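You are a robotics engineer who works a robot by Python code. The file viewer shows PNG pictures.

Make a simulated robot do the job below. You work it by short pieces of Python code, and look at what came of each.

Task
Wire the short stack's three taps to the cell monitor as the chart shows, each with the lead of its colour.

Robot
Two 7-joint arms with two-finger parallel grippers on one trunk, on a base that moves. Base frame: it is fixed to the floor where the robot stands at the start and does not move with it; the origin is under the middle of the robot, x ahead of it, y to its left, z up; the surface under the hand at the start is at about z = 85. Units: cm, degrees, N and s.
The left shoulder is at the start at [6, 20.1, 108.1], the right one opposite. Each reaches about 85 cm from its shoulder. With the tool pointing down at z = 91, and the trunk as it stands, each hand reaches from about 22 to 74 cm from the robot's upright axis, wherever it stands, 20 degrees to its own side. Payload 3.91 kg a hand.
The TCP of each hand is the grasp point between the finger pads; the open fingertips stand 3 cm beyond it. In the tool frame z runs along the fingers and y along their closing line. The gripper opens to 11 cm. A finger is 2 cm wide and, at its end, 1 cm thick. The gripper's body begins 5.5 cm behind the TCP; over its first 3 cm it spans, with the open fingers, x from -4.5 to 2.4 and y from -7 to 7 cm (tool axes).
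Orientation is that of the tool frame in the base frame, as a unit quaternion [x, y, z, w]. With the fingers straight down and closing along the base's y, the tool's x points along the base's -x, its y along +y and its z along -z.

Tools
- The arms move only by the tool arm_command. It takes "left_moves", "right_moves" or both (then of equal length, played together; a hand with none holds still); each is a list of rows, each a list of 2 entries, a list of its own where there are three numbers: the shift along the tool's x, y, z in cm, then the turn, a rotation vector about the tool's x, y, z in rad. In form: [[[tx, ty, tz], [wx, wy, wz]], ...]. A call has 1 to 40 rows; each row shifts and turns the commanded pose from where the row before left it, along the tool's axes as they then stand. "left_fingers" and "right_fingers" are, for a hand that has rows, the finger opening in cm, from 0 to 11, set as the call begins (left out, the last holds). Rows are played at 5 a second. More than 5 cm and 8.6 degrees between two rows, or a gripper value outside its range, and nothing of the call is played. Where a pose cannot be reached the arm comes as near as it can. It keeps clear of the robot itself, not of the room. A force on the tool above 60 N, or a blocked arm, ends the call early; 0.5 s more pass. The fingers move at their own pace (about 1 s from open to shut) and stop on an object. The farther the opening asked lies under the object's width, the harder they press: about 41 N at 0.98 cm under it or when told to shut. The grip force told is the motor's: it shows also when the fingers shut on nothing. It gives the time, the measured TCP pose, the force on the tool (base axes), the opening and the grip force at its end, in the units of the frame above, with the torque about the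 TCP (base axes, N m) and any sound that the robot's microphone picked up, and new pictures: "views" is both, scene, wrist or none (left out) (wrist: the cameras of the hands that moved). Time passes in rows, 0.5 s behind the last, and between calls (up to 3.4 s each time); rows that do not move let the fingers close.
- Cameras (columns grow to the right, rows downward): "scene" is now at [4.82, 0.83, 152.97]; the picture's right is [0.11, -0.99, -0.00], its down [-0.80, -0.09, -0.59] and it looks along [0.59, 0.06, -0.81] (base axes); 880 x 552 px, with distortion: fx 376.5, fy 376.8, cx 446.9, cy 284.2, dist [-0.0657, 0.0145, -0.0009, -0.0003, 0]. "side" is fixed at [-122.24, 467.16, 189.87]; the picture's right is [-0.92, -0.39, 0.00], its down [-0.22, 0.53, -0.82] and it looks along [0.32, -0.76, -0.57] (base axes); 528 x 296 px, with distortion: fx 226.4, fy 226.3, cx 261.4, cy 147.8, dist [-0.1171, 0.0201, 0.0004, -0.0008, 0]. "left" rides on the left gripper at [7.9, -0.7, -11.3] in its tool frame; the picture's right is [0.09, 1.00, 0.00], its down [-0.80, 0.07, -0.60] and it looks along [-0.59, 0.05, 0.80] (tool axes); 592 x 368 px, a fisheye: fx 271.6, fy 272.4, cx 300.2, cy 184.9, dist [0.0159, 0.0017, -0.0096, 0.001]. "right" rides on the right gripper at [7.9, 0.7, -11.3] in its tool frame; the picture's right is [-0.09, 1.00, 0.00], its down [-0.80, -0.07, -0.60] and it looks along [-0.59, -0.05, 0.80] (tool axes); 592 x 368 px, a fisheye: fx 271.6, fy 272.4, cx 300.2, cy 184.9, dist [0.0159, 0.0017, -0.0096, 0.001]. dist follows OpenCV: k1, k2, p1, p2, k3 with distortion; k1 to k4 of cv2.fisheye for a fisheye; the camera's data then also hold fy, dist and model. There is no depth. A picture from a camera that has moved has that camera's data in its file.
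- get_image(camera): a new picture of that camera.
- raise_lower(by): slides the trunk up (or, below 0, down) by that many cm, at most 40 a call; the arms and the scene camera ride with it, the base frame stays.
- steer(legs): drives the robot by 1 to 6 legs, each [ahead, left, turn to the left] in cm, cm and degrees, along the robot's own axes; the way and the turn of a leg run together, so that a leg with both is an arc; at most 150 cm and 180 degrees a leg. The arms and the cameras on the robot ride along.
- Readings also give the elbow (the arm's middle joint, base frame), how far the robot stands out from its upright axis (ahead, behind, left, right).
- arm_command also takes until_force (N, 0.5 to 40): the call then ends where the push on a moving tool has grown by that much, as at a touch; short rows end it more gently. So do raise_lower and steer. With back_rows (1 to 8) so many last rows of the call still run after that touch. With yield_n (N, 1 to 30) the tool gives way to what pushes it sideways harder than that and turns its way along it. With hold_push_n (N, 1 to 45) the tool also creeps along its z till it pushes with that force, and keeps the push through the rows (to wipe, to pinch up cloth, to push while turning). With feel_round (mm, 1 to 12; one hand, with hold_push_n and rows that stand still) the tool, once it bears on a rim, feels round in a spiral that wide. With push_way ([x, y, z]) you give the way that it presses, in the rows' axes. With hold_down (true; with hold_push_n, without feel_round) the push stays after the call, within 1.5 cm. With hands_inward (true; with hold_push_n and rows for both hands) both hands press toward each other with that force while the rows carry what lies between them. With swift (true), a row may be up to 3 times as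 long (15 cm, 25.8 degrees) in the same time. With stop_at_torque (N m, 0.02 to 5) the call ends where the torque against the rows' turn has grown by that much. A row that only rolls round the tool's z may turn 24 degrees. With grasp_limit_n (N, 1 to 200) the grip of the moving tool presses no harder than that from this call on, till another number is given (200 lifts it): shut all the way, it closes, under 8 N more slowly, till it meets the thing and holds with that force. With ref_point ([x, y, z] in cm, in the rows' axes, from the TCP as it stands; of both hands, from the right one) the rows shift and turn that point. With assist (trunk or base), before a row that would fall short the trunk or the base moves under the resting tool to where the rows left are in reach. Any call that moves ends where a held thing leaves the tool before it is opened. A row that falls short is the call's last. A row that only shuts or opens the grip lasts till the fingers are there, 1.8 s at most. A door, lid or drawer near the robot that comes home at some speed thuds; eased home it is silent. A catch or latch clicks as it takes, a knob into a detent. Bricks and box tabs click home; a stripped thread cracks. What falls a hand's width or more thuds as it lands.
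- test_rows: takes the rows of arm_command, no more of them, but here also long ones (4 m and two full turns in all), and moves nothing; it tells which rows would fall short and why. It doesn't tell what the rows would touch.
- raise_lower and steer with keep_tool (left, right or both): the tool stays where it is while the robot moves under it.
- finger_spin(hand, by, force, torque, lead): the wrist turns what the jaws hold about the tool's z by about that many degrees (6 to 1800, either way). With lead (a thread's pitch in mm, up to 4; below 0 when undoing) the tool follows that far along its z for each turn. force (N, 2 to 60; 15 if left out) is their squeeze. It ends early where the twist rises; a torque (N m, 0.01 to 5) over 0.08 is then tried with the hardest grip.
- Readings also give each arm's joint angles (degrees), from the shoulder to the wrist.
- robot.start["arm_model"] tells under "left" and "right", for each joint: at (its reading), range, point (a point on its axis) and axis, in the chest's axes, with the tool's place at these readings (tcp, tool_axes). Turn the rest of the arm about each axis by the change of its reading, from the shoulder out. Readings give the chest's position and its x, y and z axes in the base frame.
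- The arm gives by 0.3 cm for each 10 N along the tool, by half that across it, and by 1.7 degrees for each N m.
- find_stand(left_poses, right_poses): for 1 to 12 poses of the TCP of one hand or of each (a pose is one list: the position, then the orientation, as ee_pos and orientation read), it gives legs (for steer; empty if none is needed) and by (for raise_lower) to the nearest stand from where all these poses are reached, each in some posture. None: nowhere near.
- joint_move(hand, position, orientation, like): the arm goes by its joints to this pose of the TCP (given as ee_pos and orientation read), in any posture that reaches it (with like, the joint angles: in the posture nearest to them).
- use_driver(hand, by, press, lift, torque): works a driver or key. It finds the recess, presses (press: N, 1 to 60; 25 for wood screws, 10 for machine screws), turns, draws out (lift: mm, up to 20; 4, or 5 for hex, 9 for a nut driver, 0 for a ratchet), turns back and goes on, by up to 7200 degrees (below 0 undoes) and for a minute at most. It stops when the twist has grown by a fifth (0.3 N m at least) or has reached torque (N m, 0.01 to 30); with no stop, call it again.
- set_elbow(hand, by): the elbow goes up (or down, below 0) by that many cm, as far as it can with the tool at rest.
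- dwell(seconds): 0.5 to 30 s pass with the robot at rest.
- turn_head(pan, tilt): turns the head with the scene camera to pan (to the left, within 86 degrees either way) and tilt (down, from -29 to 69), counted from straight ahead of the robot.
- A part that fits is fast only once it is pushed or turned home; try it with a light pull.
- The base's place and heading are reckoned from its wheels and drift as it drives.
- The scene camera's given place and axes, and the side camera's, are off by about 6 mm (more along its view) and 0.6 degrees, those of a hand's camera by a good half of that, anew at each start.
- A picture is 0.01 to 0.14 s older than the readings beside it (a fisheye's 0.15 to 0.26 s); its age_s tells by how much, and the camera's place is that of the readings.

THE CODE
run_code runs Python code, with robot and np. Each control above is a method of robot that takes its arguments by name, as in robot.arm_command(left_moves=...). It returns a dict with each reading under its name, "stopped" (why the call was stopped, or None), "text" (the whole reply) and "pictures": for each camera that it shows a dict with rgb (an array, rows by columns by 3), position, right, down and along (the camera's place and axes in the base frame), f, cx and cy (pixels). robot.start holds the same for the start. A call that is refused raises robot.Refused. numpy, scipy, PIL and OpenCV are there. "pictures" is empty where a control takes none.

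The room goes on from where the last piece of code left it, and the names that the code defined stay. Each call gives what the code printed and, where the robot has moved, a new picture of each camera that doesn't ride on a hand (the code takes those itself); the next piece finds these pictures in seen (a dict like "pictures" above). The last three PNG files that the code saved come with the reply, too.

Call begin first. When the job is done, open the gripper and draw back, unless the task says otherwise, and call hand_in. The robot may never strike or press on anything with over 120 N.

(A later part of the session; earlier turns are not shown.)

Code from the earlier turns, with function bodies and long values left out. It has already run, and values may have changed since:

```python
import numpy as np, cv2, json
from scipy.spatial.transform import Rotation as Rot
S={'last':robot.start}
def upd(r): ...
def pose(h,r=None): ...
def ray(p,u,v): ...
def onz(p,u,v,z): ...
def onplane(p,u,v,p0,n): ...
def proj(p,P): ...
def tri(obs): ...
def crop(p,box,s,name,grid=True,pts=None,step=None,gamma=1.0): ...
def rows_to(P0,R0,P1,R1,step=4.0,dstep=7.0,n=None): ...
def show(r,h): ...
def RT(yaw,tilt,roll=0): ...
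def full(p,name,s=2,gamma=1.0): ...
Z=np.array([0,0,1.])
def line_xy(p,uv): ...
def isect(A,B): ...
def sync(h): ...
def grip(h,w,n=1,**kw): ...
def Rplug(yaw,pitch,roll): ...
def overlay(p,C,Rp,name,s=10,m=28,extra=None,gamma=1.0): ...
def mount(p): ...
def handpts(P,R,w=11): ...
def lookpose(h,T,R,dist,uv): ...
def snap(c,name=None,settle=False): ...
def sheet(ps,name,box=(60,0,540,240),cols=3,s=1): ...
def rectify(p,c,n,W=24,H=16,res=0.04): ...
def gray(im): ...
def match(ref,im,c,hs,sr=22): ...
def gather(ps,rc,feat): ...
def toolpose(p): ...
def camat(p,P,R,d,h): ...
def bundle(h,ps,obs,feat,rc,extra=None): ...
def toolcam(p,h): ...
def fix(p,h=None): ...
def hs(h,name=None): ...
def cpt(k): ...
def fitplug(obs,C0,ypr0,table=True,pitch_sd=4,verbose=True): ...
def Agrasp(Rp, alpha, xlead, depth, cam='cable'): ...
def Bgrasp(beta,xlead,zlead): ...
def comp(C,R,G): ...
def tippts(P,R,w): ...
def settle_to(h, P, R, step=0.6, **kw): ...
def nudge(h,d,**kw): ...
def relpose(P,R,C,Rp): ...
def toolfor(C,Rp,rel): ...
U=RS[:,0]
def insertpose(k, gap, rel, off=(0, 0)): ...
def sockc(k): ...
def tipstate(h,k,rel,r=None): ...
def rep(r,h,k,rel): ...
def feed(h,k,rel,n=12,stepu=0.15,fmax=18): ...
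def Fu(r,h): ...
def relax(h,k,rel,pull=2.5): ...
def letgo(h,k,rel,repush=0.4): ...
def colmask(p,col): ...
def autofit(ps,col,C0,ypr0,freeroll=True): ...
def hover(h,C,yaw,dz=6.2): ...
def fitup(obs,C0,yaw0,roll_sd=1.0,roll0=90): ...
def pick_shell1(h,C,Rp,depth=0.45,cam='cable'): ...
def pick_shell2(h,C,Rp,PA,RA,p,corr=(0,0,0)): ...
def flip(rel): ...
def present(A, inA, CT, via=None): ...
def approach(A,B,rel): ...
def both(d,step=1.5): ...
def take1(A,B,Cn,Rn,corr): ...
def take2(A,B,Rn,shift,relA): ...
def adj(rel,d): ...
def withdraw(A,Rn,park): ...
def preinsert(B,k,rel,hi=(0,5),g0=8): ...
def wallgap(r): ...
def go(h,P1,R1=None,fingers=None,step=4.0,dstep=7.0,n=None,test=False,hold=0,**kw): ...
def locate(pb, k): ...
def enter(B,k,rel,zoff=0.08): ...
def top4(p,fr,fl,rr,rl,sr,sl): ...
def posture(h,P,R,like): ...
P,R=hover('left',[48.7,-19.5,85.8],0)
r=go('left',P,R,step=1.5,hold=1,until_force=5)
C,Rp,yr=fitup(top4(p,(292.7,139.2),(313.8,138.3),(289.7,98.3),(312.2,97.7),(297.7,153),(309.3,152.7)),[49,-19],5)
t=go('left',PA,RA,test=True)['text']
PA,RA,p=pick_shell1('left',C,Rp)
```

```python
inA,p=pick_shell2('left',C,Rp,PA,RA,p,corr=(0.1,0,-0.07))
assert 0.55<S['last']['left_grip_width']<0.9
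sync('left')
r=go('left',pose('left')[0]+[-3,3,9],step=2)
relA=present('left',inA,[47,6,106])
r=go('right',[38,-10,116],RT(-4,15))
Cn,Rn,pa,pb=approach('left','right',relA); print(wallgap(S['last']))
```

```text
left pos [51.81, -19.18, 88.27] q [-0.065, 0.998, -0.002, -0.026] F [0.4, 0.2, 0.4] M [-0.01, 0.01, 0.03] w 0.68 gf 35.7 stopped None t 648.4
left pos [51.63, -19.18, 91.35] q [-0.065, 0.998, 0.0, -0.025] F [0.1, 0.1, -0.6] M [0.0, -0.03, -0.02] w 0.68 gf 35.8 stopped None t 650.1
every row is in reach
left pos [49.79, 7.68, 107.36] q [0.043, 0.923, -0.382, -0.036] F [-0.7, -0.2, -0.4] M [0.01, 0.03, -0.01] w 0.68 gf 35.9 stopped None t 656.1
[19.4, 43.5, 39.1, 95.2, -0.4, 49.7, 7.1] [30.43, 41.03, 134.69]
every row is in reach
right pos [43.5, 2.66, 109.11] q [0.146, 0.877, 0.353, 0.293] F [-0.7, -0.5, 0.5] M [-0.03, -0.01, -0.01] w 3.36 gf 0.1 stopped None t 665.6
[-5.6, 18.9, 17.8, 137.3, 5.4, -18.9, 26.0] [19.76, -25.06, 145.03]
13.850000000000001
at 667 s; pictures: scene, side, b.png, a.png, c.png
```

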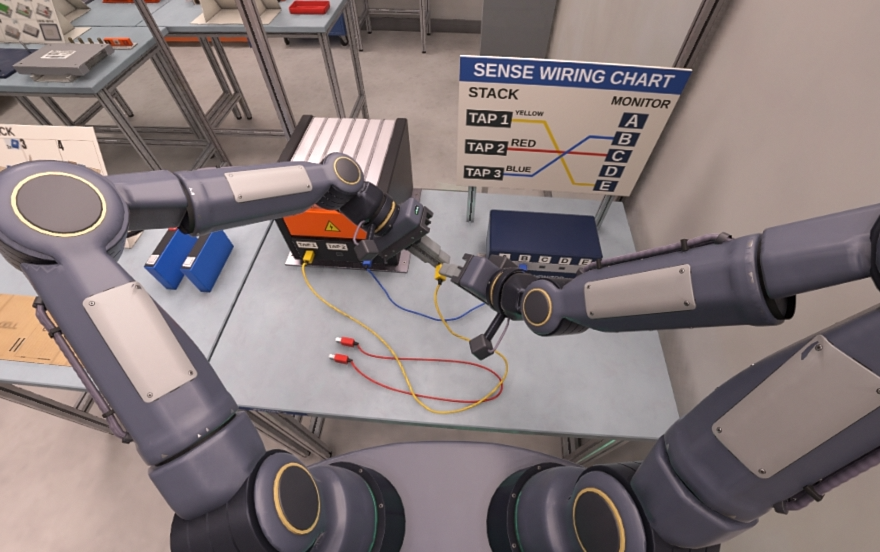

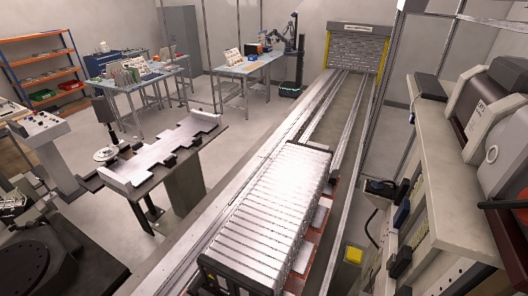

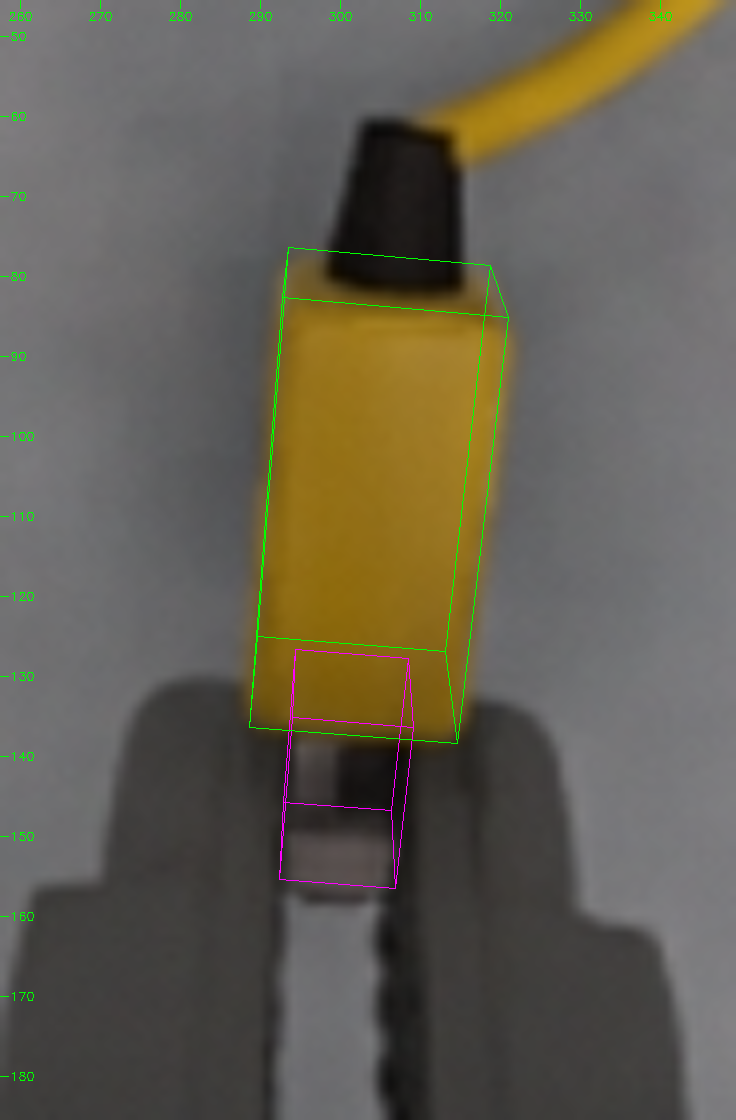

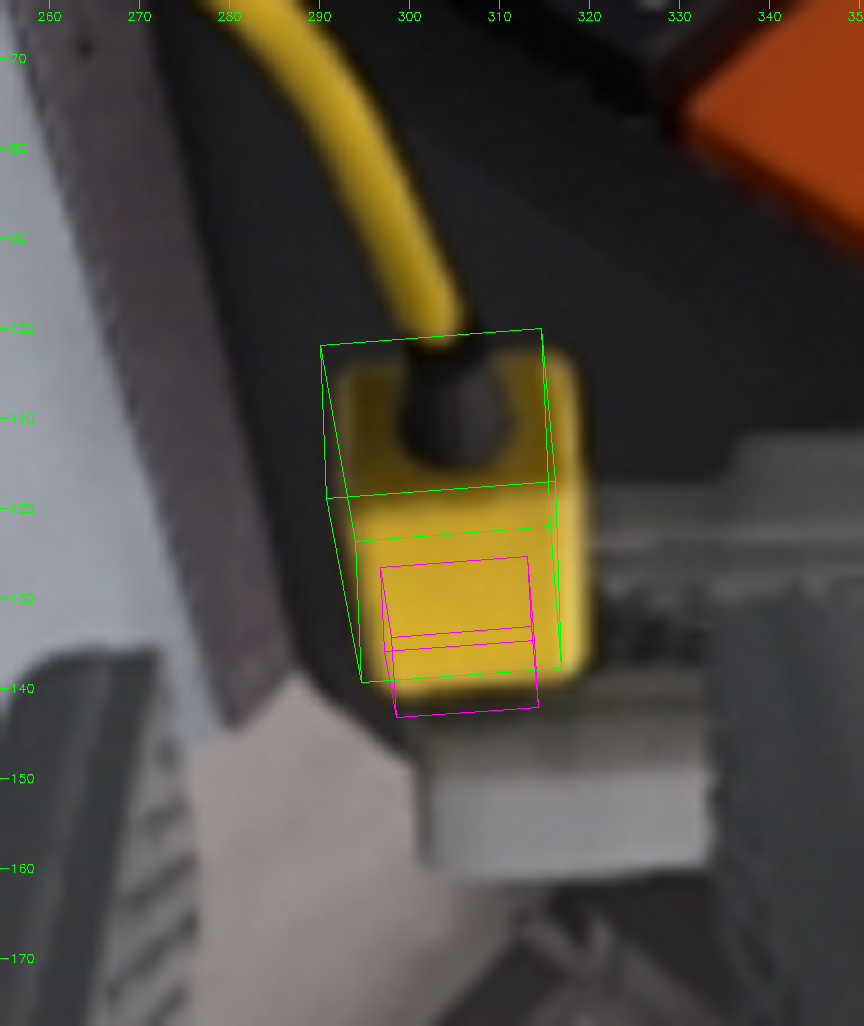

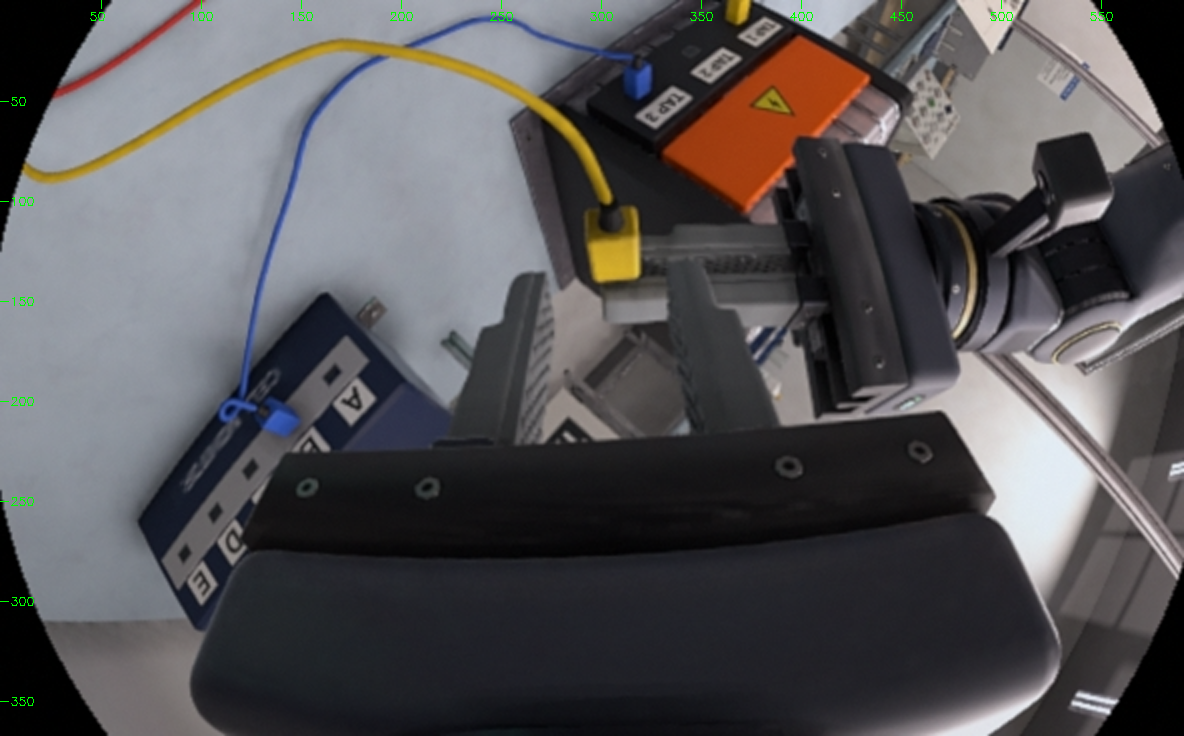

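```python
Cn,e=take1('left','right',Cn,Rn,(0.03,0.17,0.1))
assert np.abs(e).max()<0.35
inB,pa,pb=take2('left','right',Rn,-e*np.array([1,1,0.6]),relA)
```

```text
right pos [45.2, 5.28, 106.88] q [0.142, 0.877, 0.355, 0.291] F [-0.4, -0.4, 0.3] M [0.02, 0.0, 0.01] w 3.36 gf 0.0 stopped None t 669.0
err in plug frame [ 0.03  0.06 -0.11] [ 0.   -0.    0.29]
right pos [45.01, 5.24, 106.91] q [0.141, 0.877, 0.355, 0.291] F [-0.1, 0.4, -0.9] M [-0.03, 0.02, -0.01] w 1.56 gf 41.0 stopped None t 672.1
left pos [49.66, 7.71, 107.37] q [0.043, 0.922, -0.382, -0.037] F [-0.5, 0.2, 0.2] M [0.02, -0.01, 0.02] w 0.68 gf 36.0 stopped None t 672.1
(array([-0.47, -0.18,  2.26]), array([[-0.82, -0.01, -0.57],
       [-0.01,  1.  , -0.  ],
       [ 0.57,  0.  , -0.82]]))
right pos [45.02, 5.24, 106.9] q [0.141, 0.877, 0.355, 0.291] F [0.4, 0.5, 0.1] M [0.02, -0.01, 0.0] w 1.56 gf 40.8 stopped None t 675.5
left pos [51.95, 7.98, 107.7] q [0.043, 0.922, -0.383, -0.037] F [0.7, 0.2, -0.2] M [0.01, 0.01, 0.02] w 2.61 gf 0.1 stopped None t 675.5
at 677 s; pictures: scene, side, a.png, b.png
```

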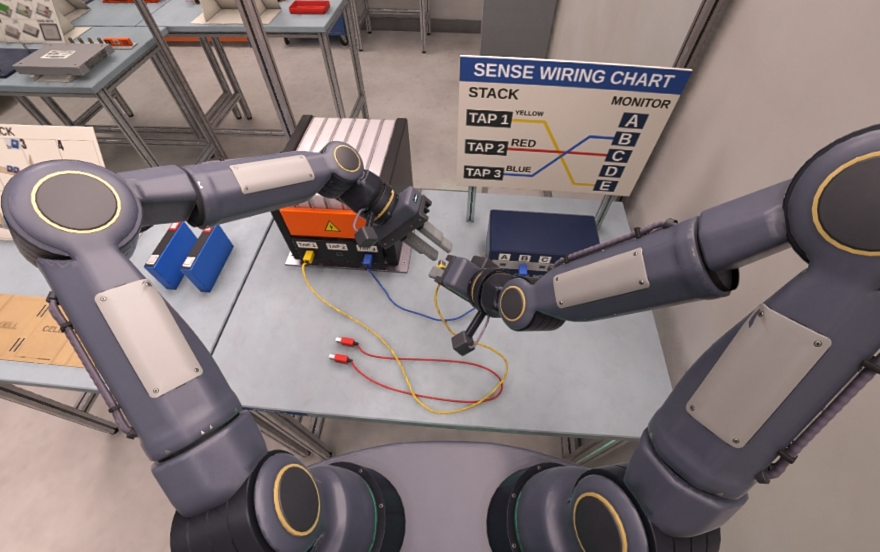

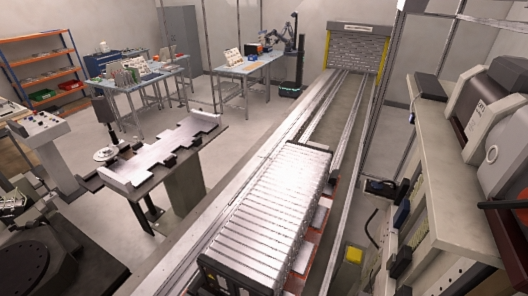

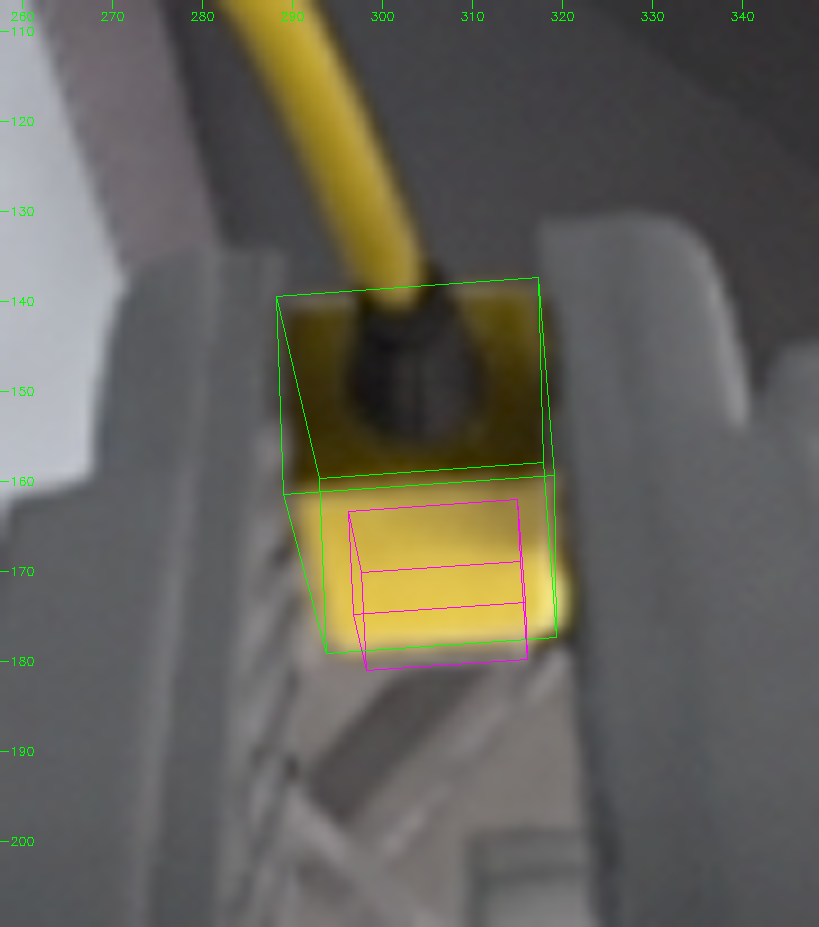

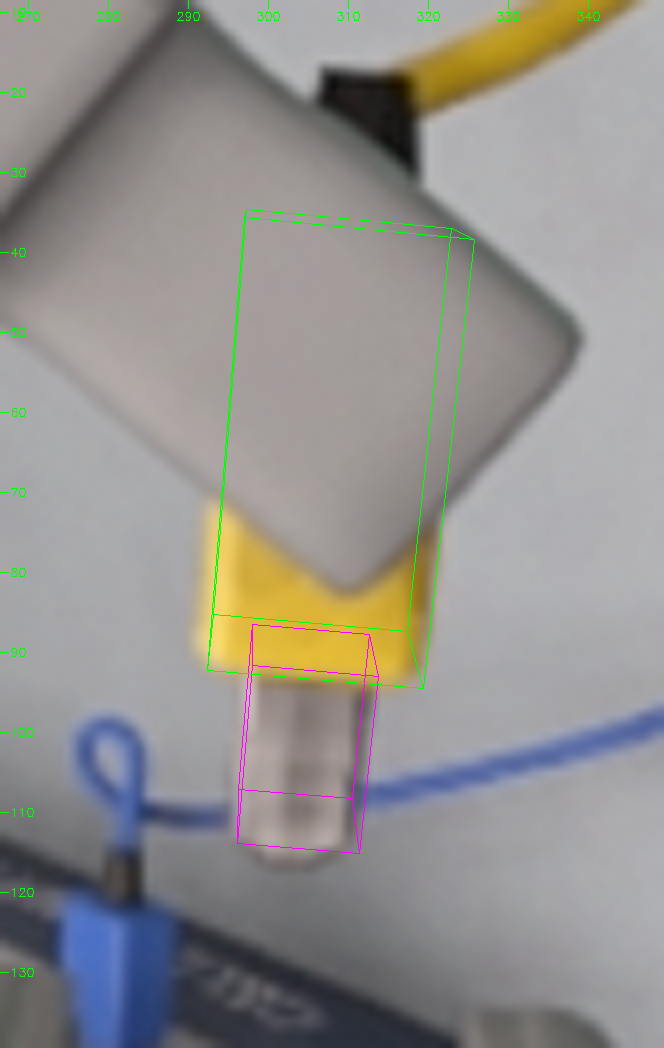

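```python
inB=adj(inB,(0,0,0.05))
withdraw('left',Rn,[44,30,112])
sync('right')
P,R=insertpose('E',7,inB,(16,11)); r=go('right',P,R,step=1.5); print(wallgap(r),r['right_joint angles'],r['right_elbow'])
P,R=insertpose('E',6,inB,(7,7)); r=go('right',P,R,step=1.5); print(wallgap(r),r['right_joint angles'],r['right_elbow'])
```

```text
left pos [44.04, 30.45, 111.7] q [0.034, 0.995, -0.006, 0.089] F [-0.2, 0.9, -0.7] M [0.04, 0.0, -0.01] w 3.01 gf 0.0 stopped None t 679.6
21.65 [-61.0, 38.6, -55.1, 125.3, 28.9, 1.3, -9.8] [19.07, -6.65, 145.71]
21.65 [-27.0, 30.3, -35.3, 127.4, 14.3, -9.6, -15.6] [23.77, -17.61, 144.89]
at 686 s; pictures: scene, side
```

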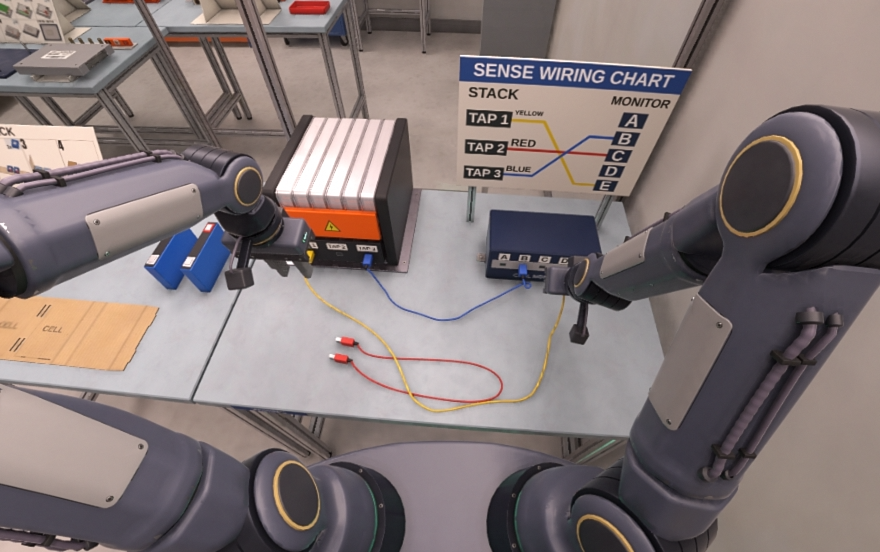

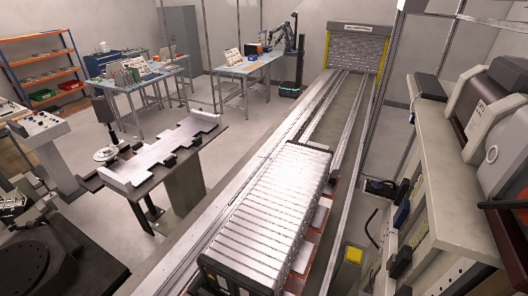

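```python
pb,e=preinsert('right','E',inB,hi=(1.5,2),g0=5); print(wallgap(S['last']))
print(locate(pb,'E'))
```

```text
every row is in reach
right pos [50.0, -23.3, 94.77] q [0.034, 0.953, -0.013, 0.302] F [0.4, 1.0, -0.3] M [-0.02, -0.01, 0.01] w 1.58 gf 41.2 stopped None t 690.2
right pos [51.44, -24.98, 92.74] q [0.034, 0.953, -0.013, 0.302] F [0.3, -0.2, 0.2] M [0.0, 0.02, 0.03] w 1.58 gf 40.8 stopped None t 692.7
[3.4, 38.0, -18.3, 120.4, -3.2, -17.5, -12.6] [29.7, -25.15, 139.46]
err [ 0.05  0.01 -0.04] [-0.26 -0.2   0.02]
14.449999999999996
socket seen at [0.   0.07 0.01] score 0.98
(array([0.  , 0.07, 0.01]), 0.9828254580497742)
at 693 s; pictures: scene, side, a.png, b.png
```

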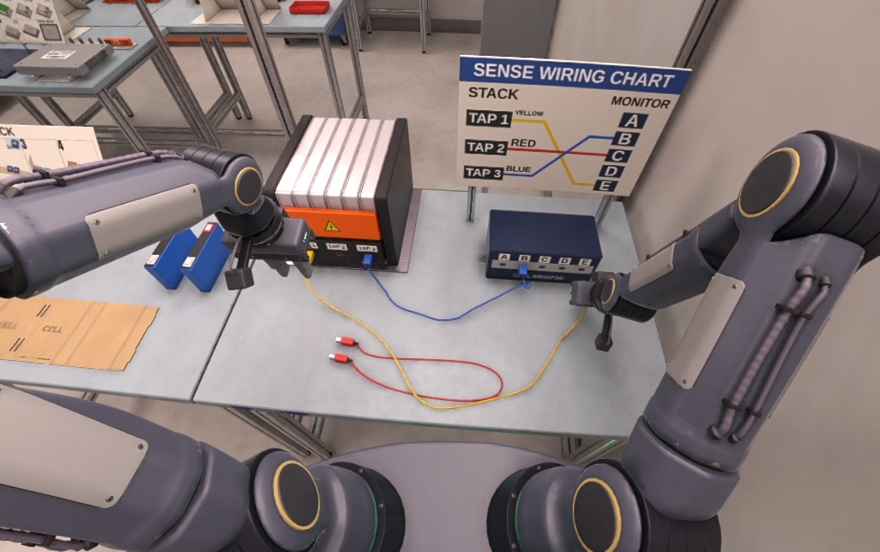

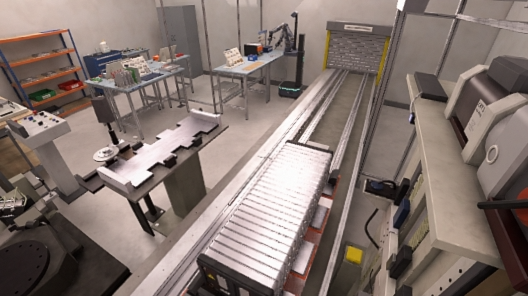

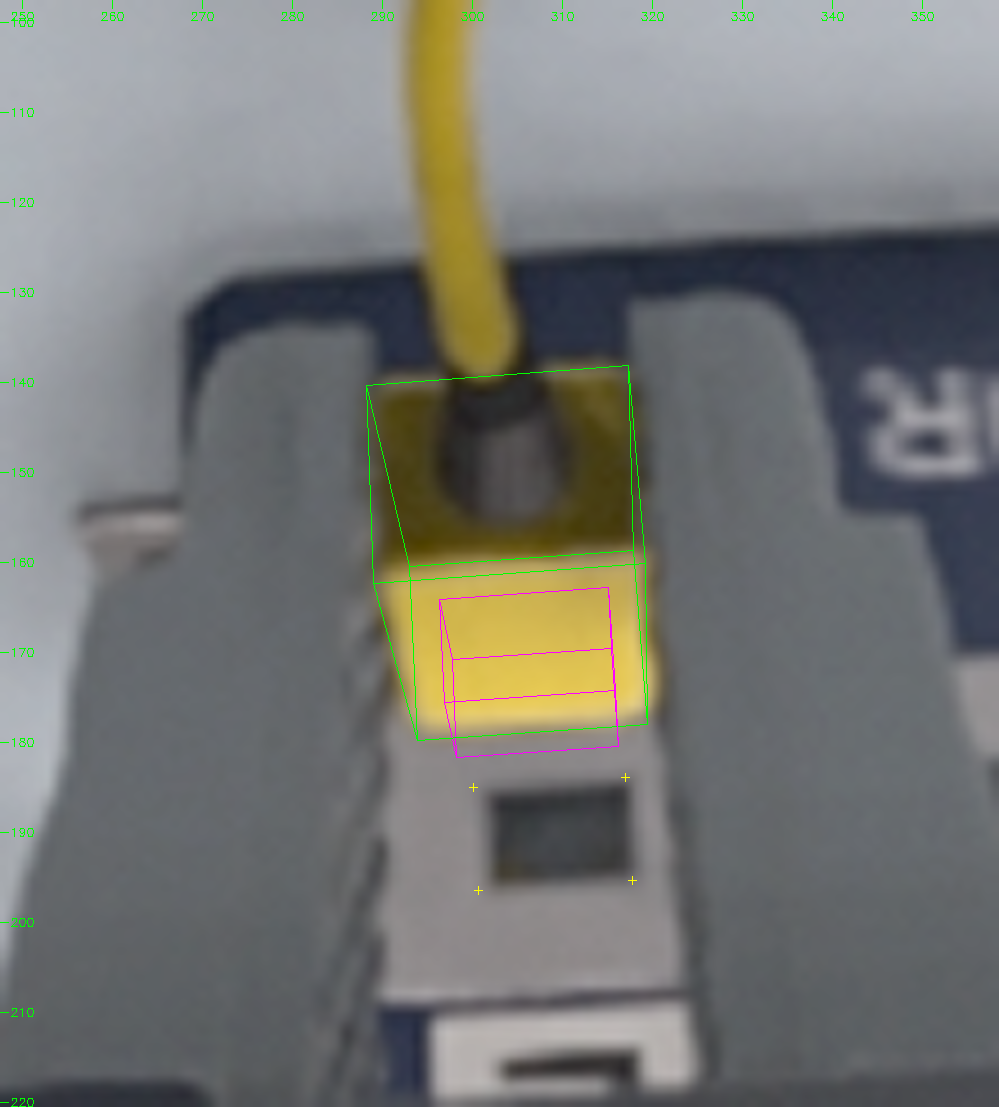

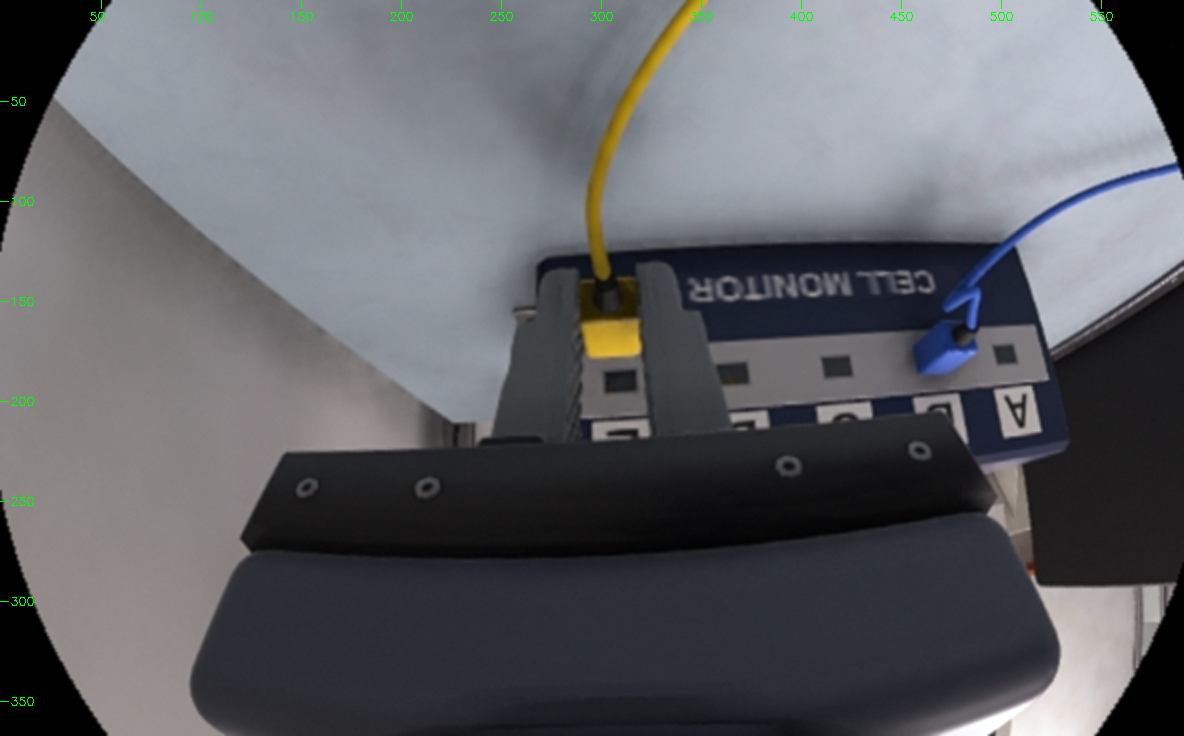

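```python
r=enter('right','E',inB,zoff=0.12); print(wallgap(r))
```

```text
socket seen at [0.   0.07 0.01] score 0.98
tip(u,v,z) [-0.67  0.02  0.12] F(u,v,z) [ 0.28 -0.09  0.02] M [0.02, -0.02, -0.01] w 1.58 stop None []
tip(u,v,z) [-0.26  0.03  0.18] F(u,v,z) [0.07 0.36 0.07] M [0.01, 0.01, -0.02] w 1.58 stop None []
tip(u,v,z) [-0.14 -0.01  0.2 ] F(u,v,z) [-0.99 -0.29 -0.2 ] M [0.06, 0.08, 0.01] w 1.58 stop None []
tip(u,v,z) [ 0.04 -0.01  0.13] F(u,v,z) [-2.51  0.15 -0.17] M [0.0, 0.11, -0.02] w 1.58 stop None []
tip(u,v,z) [0.07 0.01 0.12] F(u,v,z) [-3.92 -0.33  0.26] M [-0.02, 0.05, 0.02] w 1.58 stop None []
tip(u,v,z) [0.3  0.03 0.17] F(u,v,z) [-2.94 -0.36  0.08] M [-0.01, 0.11, 0.01] w 1.58 stop None []
tip(u,v,z) [0.34 0.05 0.09] F(u,v,z) [-4.63  1.39  0.22] M [0.01, 0.08, 0.07] w 1.58 stop None []
tip(u,v,z) [ 0.5  -0.    0.09] F(u,v,z) [-6.54  1.34 -0.25] M [0.06, 0.09, 0.03] w 1.58 stop None []
tip(u,v,z) [0.61 0.07 0.18] F(u,v,z) [-9.75  1.17  2.97] M [0.02, 0.0, 0.03] w 1.58 stop None []
tip(u,v,z) [0.61 0.07 0.18] F(u,v,z) [-9.59  1.36  1.32] M [0.03, 0.13, 0.05] w 1.58 stop None []
tip(u,v,z) [0.71 0.02 0.08] F(u,v,z) [-12.22   0.95   1.73] M [0.05, 0.14, 0.02] w 1.58 stop None []
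tip(u,v,z) [ 0.92 -0.03  0.07] F(u,v,z) [-8.97  0.48  2.9 ] M [0.03, 0.04, 0.05] w 1.58 stop None ['heard: snap']
tip(u,v,z) [ 1.15 -0.03  0.09] F(u,v,z) [-9.01  0.56  1.49] M [0.0, 0.12, 0.04] w 1.58 stop None []
tip(u,v,z) [ 1.15 -0.03  0.09] F(u,v,z) [-11.51   0.61   1.97] M [0.03, 0.15, 0.06] w 1.58 stop None []
tip(u,v,z) [ 1.16 -0.03  0.09] F(u,v,z) [-15.43  -0.04   3.9 ] M [0.02, 0.15, 0.08] w 1.58 stop None []
tip(u,v,z) [ 1.16 -0.03  0.09] F(u,v,z) [-17.31   0.28   2.38] M [0.01, 0.19, 0.07] w 1.58 stop None []
tip(u,v,z) [ 1.16 -0.03  0.09] F(u,v,z) [-19.4    0.08   2.76] M [-0.02, 0.22, 0.08] w 1.58 stop None []
15.049999999999997
at 715 s; pictures: scene, side
```

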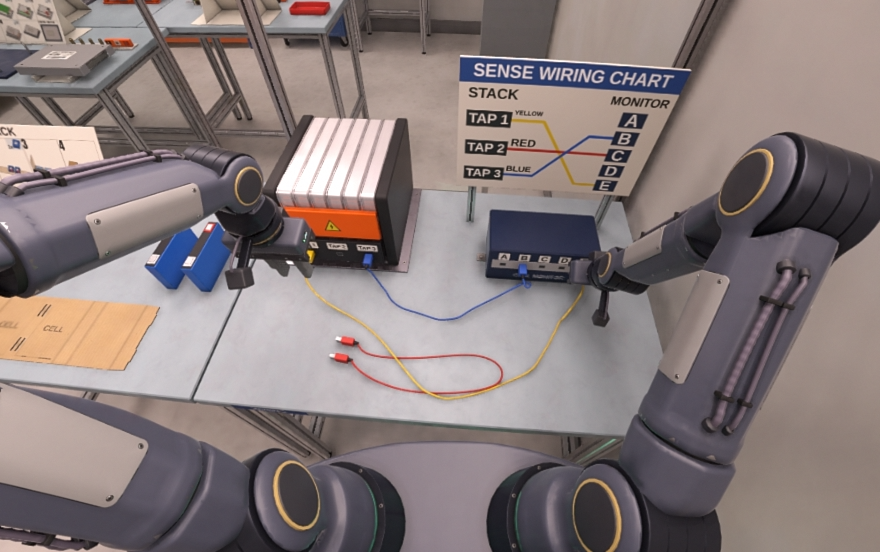

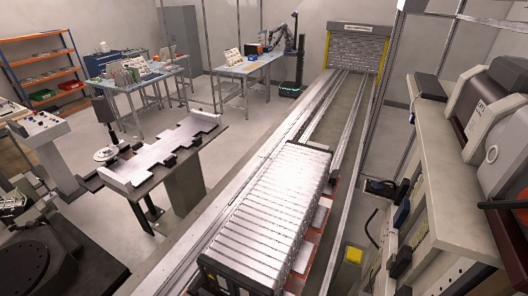

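```python
r=relax('right','E',inB,pull=2.0)
r=letgo('right','E',inB,repush=0.35)
r=nudge('right',-4*U+3*Z,step=1.5,hold=1)
pb=hs('right','I7'); full(pb,'a.png')
r=go('right',[44,-16,110],RT(-4,5)); print(wallgap(r),r['right_joint angles'],r['right_elbow'])
p=snap('scene','S11'); crop(p,(290,230,620,430),4,'c.png')
```

```text
tip(u,v,z) [ 1.16 -0.03  0.09] F(u,v,z) [-11.55   1.03   1.26] M [0.0, 0.19, 0.03] w 1.58 stop None []
tip(u,v,z) [ 1.16 -0.05  0.09] F(u,v,z) [-9.39  0.47  0.94] M [0.01, 0.18, 0.1] w 1.58 stop None []
tip(u,v,z) [ 1.17 -0.04  0.1 ] F(u,v,z) [-5.4   0.71  0.43] M [0.02, 0.1, 0.05] w 1.58 stop None []
tip(u,v,z) [ 1.16 -0.04  0.1 ] F(u,v,z) [-2.62  1.19  0.25] M [0.01, 0.1, 0.05] w 1.58 stop None []
tip(u,v,z) [ 1.16 -0.04  0.1 ] F(u,v,z) [-0.99  1.86 -0.2 ] M [0.03, 0.1, 0.07] w 1.58 stop None []
tip(u,v,z) [ 1.15 -0.03  0.09] F(u,v,z) [2.17 1.17 0.2 ] M [0.02, 0.06, 0.07] w 1.58 stop None []
tip(u,v,z) [ 1.15 -0.04  0.1 ] F(u,v,z) [-5.71  1.66  0.14] M [-0.02, 0.15, 0.08] w 1.58 stop None []
tip(u,v,z) [ 1.16 -0.04  0.04] F(u,v,z) [-0.05  0.18 -0.36] M [-0.01, 0.0, 0.01] w 2.94 stop None []
right pos [54.68, -25.22, 96.56] q [0.037, 0.954, -0.012, 0.298] F [0.4, 0.5, 0.4] M [0.0, -0.01, 0.0] w 2.94 gf 0.1 stopped None t 725.9
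21.450000000000003 [-54.6, 21.3, -56.7, 111.0, -3.8, 51.7, 6.2] [16.09, -16.16, 147.22]
at 731 s; pictures: scene, side, a.png, c.png
```

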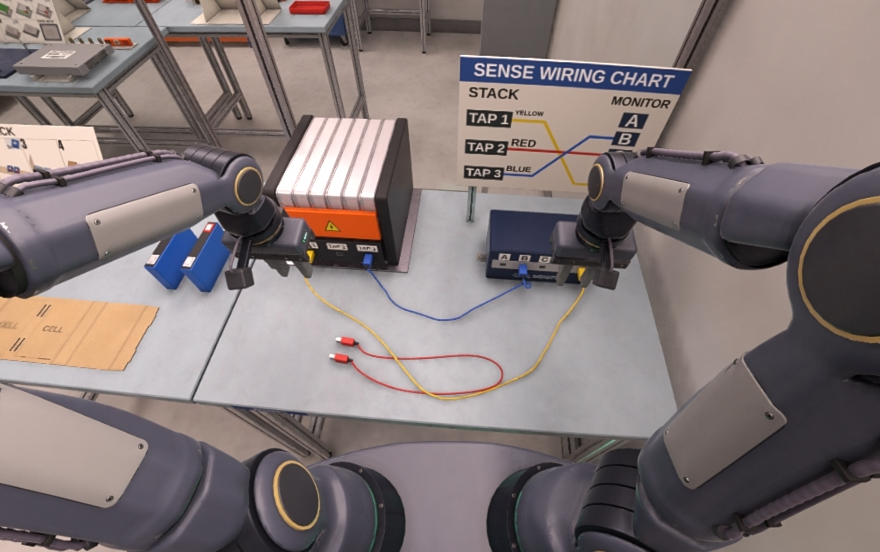

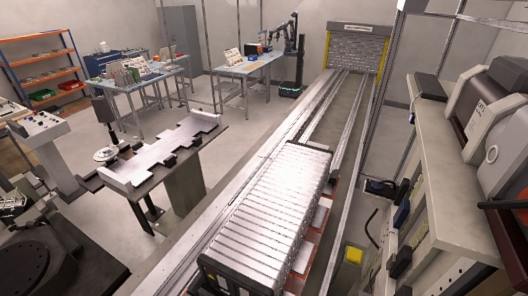

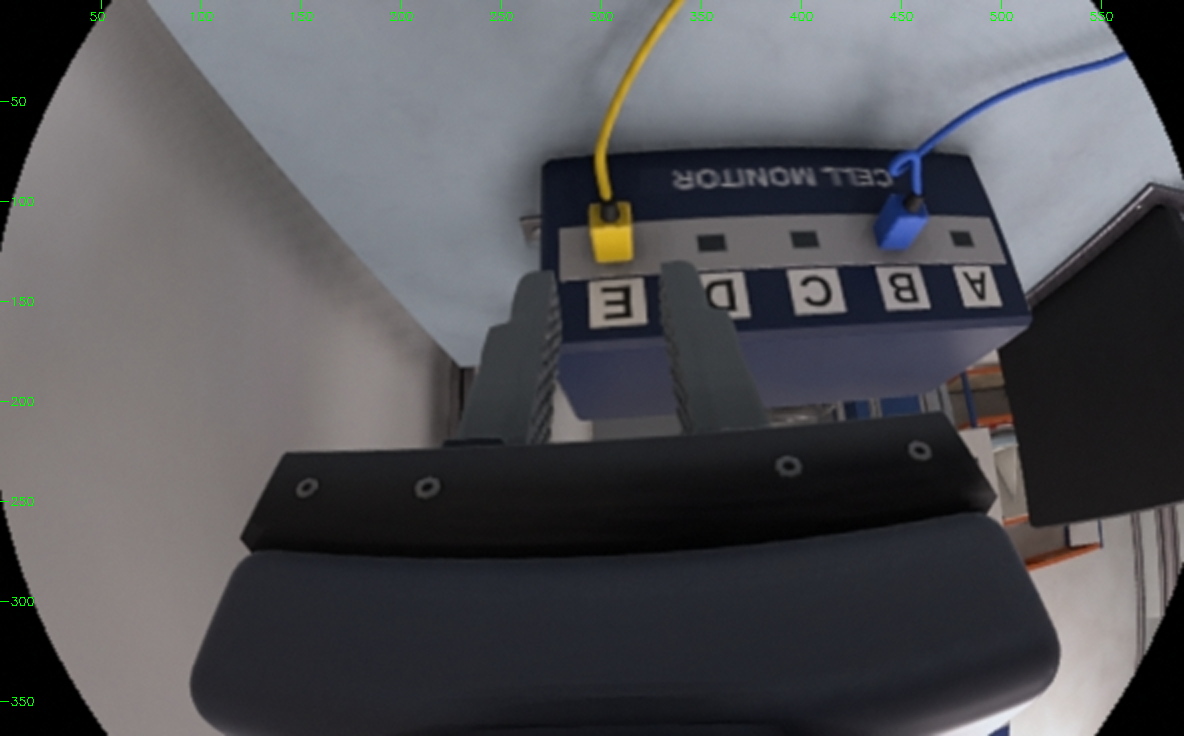

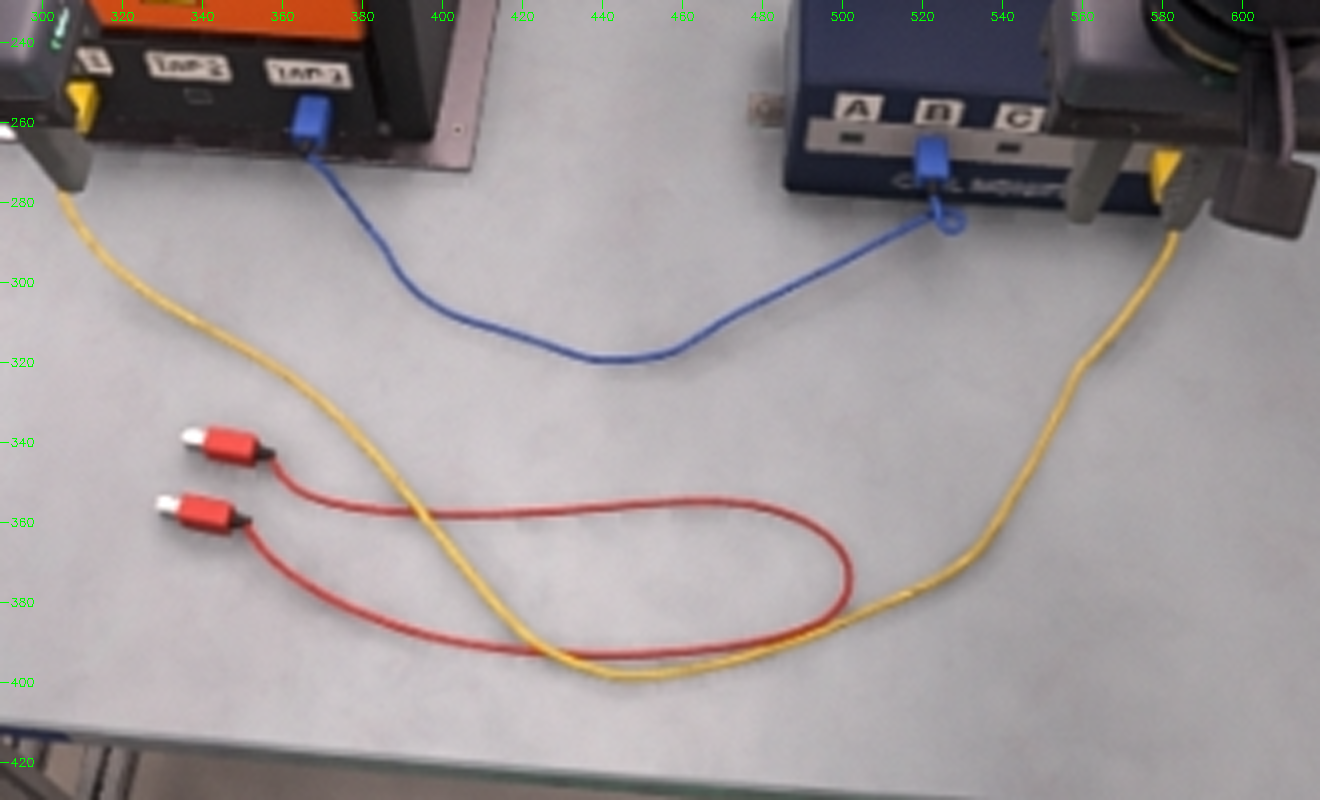

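```python
sync('left')
P,R=hover('left',[43.1,26.3,85.8],81)
print(go('left',P,R,test=True)['text'])
r=go('left',P+9*Z,R,fingers=4); r=go('left',P,R,step=1.5,hold=1,until_force=5); show(r,'left'); print(r['left_elbow'],r['left_joint angles'])
p=hs('left','D1'); crop(p,(250,55,380,175),8,'a.png')
```

```text
every row is in reach
left pos [43.3, 27.62, 91.96] q [-0.648, 0.761, -0.016, -0.02] F [-0.5, 0.3, -0.6] M [0.01, 0.0, -0.01] w 3.95 gf 0.0 stopped None t 738.2
[28.71, 37.4, 138.52] [9.2, 37.5, 3.6, 115.1, -38.9, 32.0, 108.3]
at 739 s; pictures: scene, side, a.png
```

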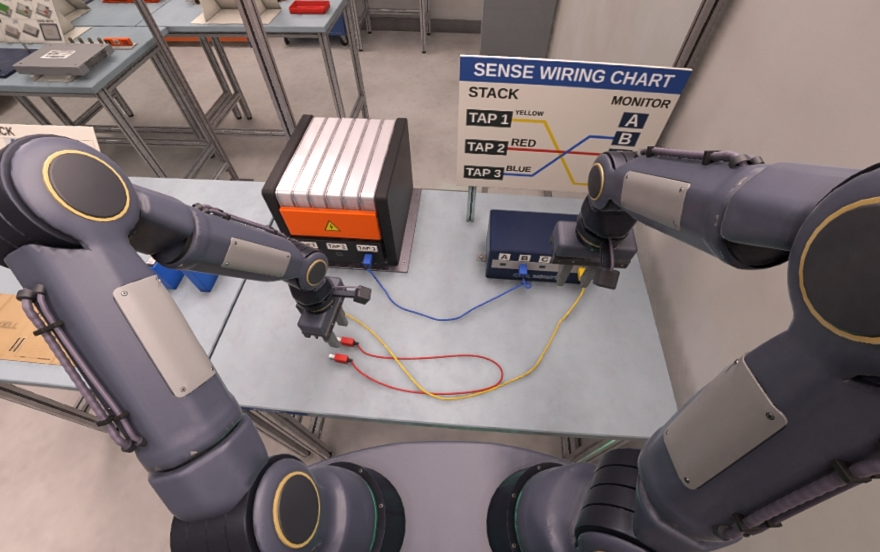

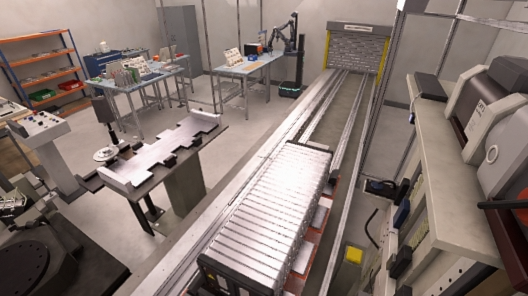

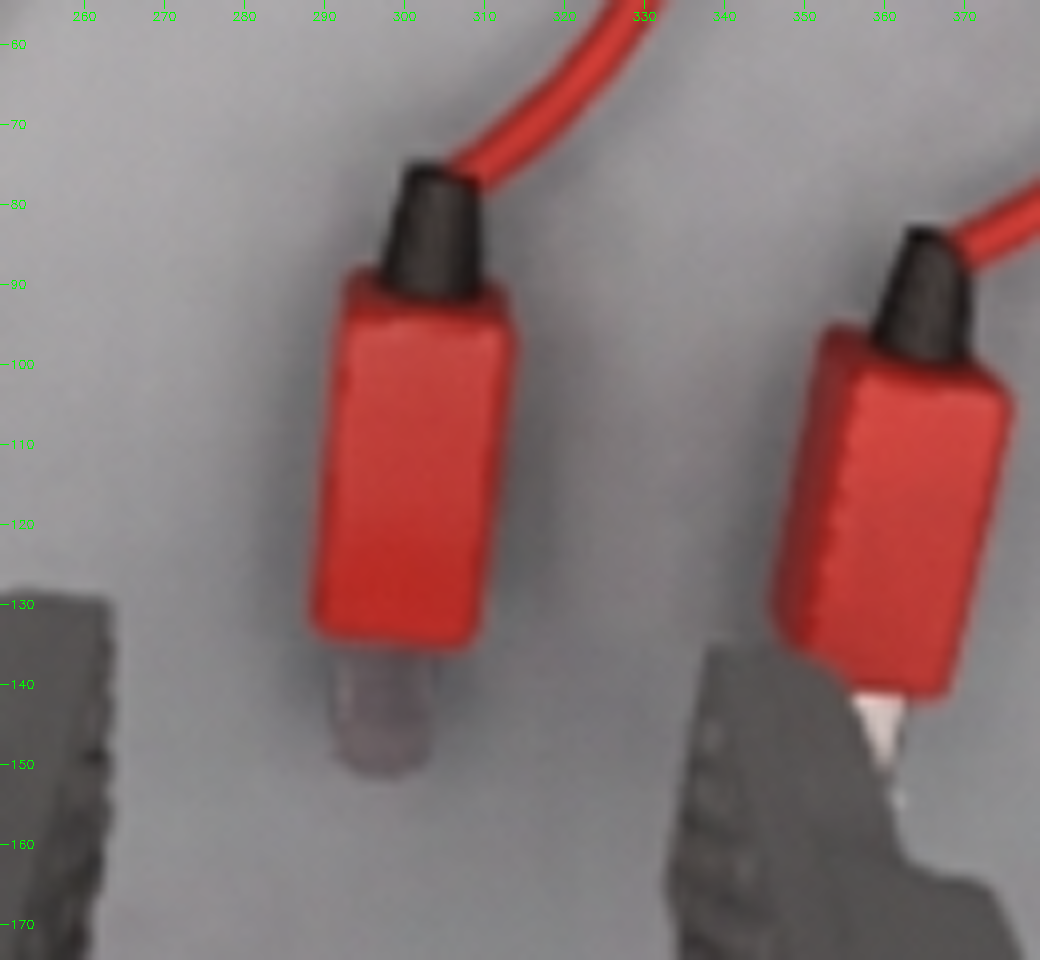

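```python
C,Rp,yr=fitup(top4(p,(288.2,134.5),(309,136.2),(291.7,93.8),(314.3,95.3),(291.2,150),(302.8,151)),[43,26],80)
PA,RA,p=pick_shell1('left',C,Rp)
```

```text
fit [42.97 26.41 85.8 ] [80.26 89.97] rms 0.28
low 85.25
left pos [43.6, 29.1, 88.24] q [-0.643, 0.765, -0.017, -0.02] F [-0.1, -0.5, -0.1] M [0.0, 0.02, 0.01] w 1.82 gf 0.0 stopped None t 741.9
err [0.01 0.   0.07]
at 742 s; pictures: scene, side, a.png
```

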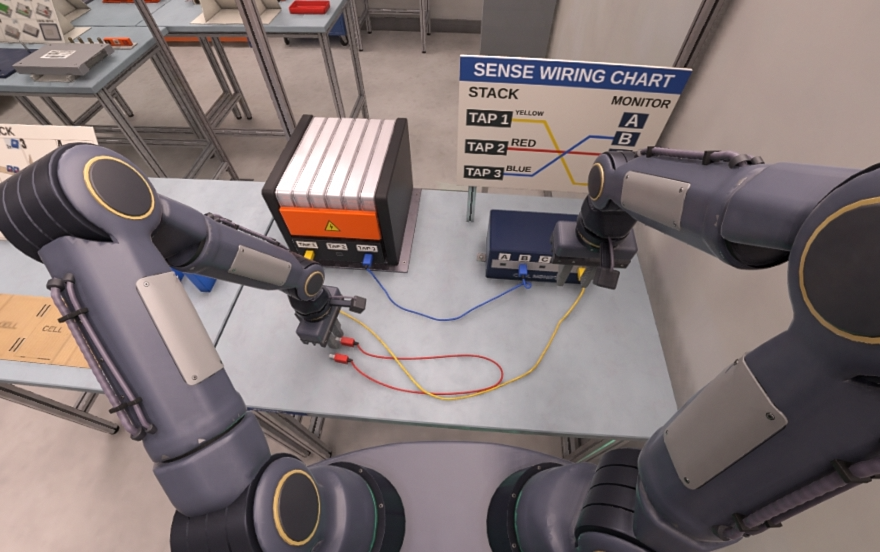

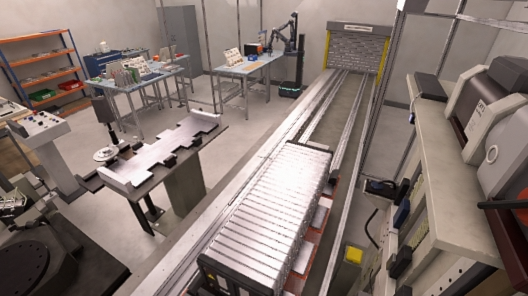

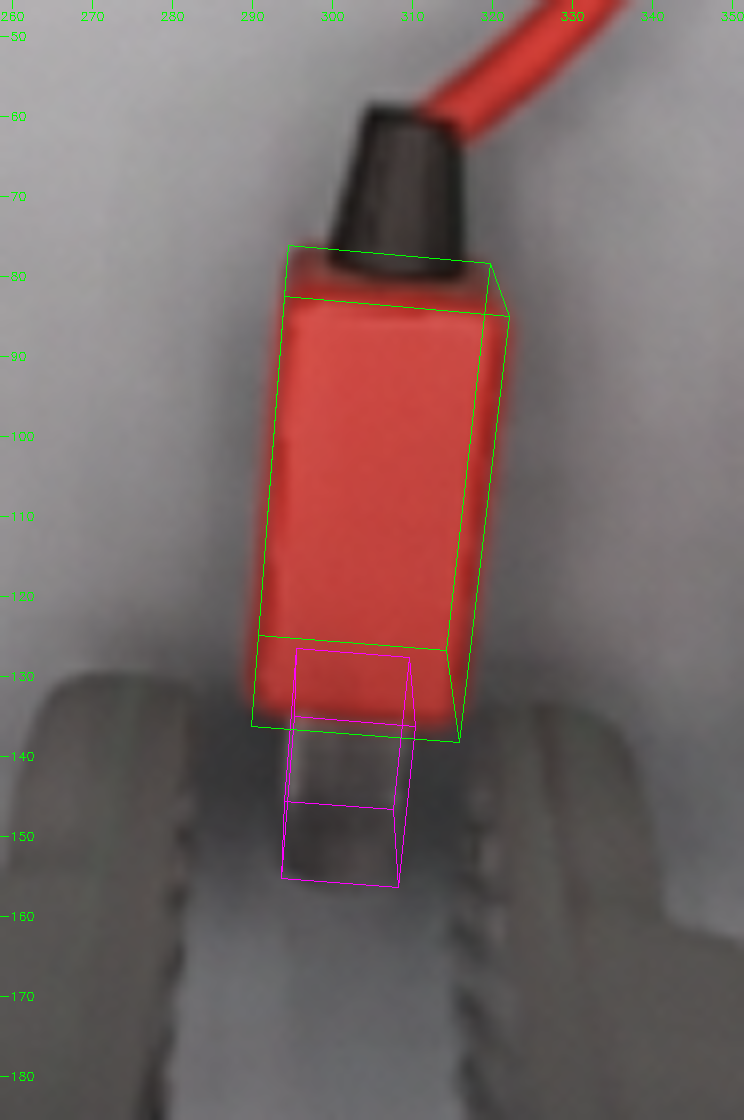

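```python
inA,p=pick_shell2('left',C,Rp,PA,RA,p,corr=(-0.05,0,0))
assert 0.55<S['last']['left_grip_width']<0.9
upd(robot.turn_head(pan=14,tilt=55))
sync('left'); ims=[]
for tgt in [[43,45,95],[42,58,101],[41,66,110]]:
    t=go('left',tgt,test=True)['text']; assert 'every row' in t,t
    r=go('left',tgt,step=1.5,until_force=4,hold=1); show(r,'left'); print(r['left_elbow'])
    ims.append(snap('scene'))
    if r['stopped']: break
sheet(ims,'a.png',box=(200,230,680,470),cols=2,s=1.5)
p=hs('left'); full(p,'c.png')
```

```text
left pos [43.52, 28.96, 88.38] q [-0.643, 0.766, -0.015, -0.021] F [0.2, -0.4, -0.1] M [0.0, 0.0, 0.03] w 0.65 gf 33.0 stopped None t 744.7
left pos [43.65, 28.95, 91.39] q [-0.643, 0.766, -0.015, -0.021] F [-0.4, -0.2, -0.5] M [-0.01, 0.0, -0.02] w 0.65 gf 33.0 stopped None t 746.4
left pos [42.96, 45.01, 95.17] q [-0.643, 0.766, -0.015, -0.021] F [-0.1, -0.7, -0.4] M [0.02, 0.0, 0.0] w 0.65 gf 33.1 stopped None t 755.2
[22.02, 44.82, 138.49]
left pos [41.78, 58.15, 100.9] q [-0.643, 0.766, -0.015, -0.021] F [-0.1, -0.2, -0.6] M [0.0, 0.01, -0.02] w 0.65 gf 33.3 stopped None t 762.0
[18.55, 46.92, 138.68]
left pos [40.89, 66.11, 109.96] q [-0.643, 0.766, -0.015, -0.021] F [-0.1, 0.6, -1.3] M [-0.02, 0.06, 0.0] w 0.65 gf 33.8 stopped None t 767.3
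[18.12, 47.35, 138.19]
at 768 s; pictures: scene, side, b.png, a.png, c.png
```

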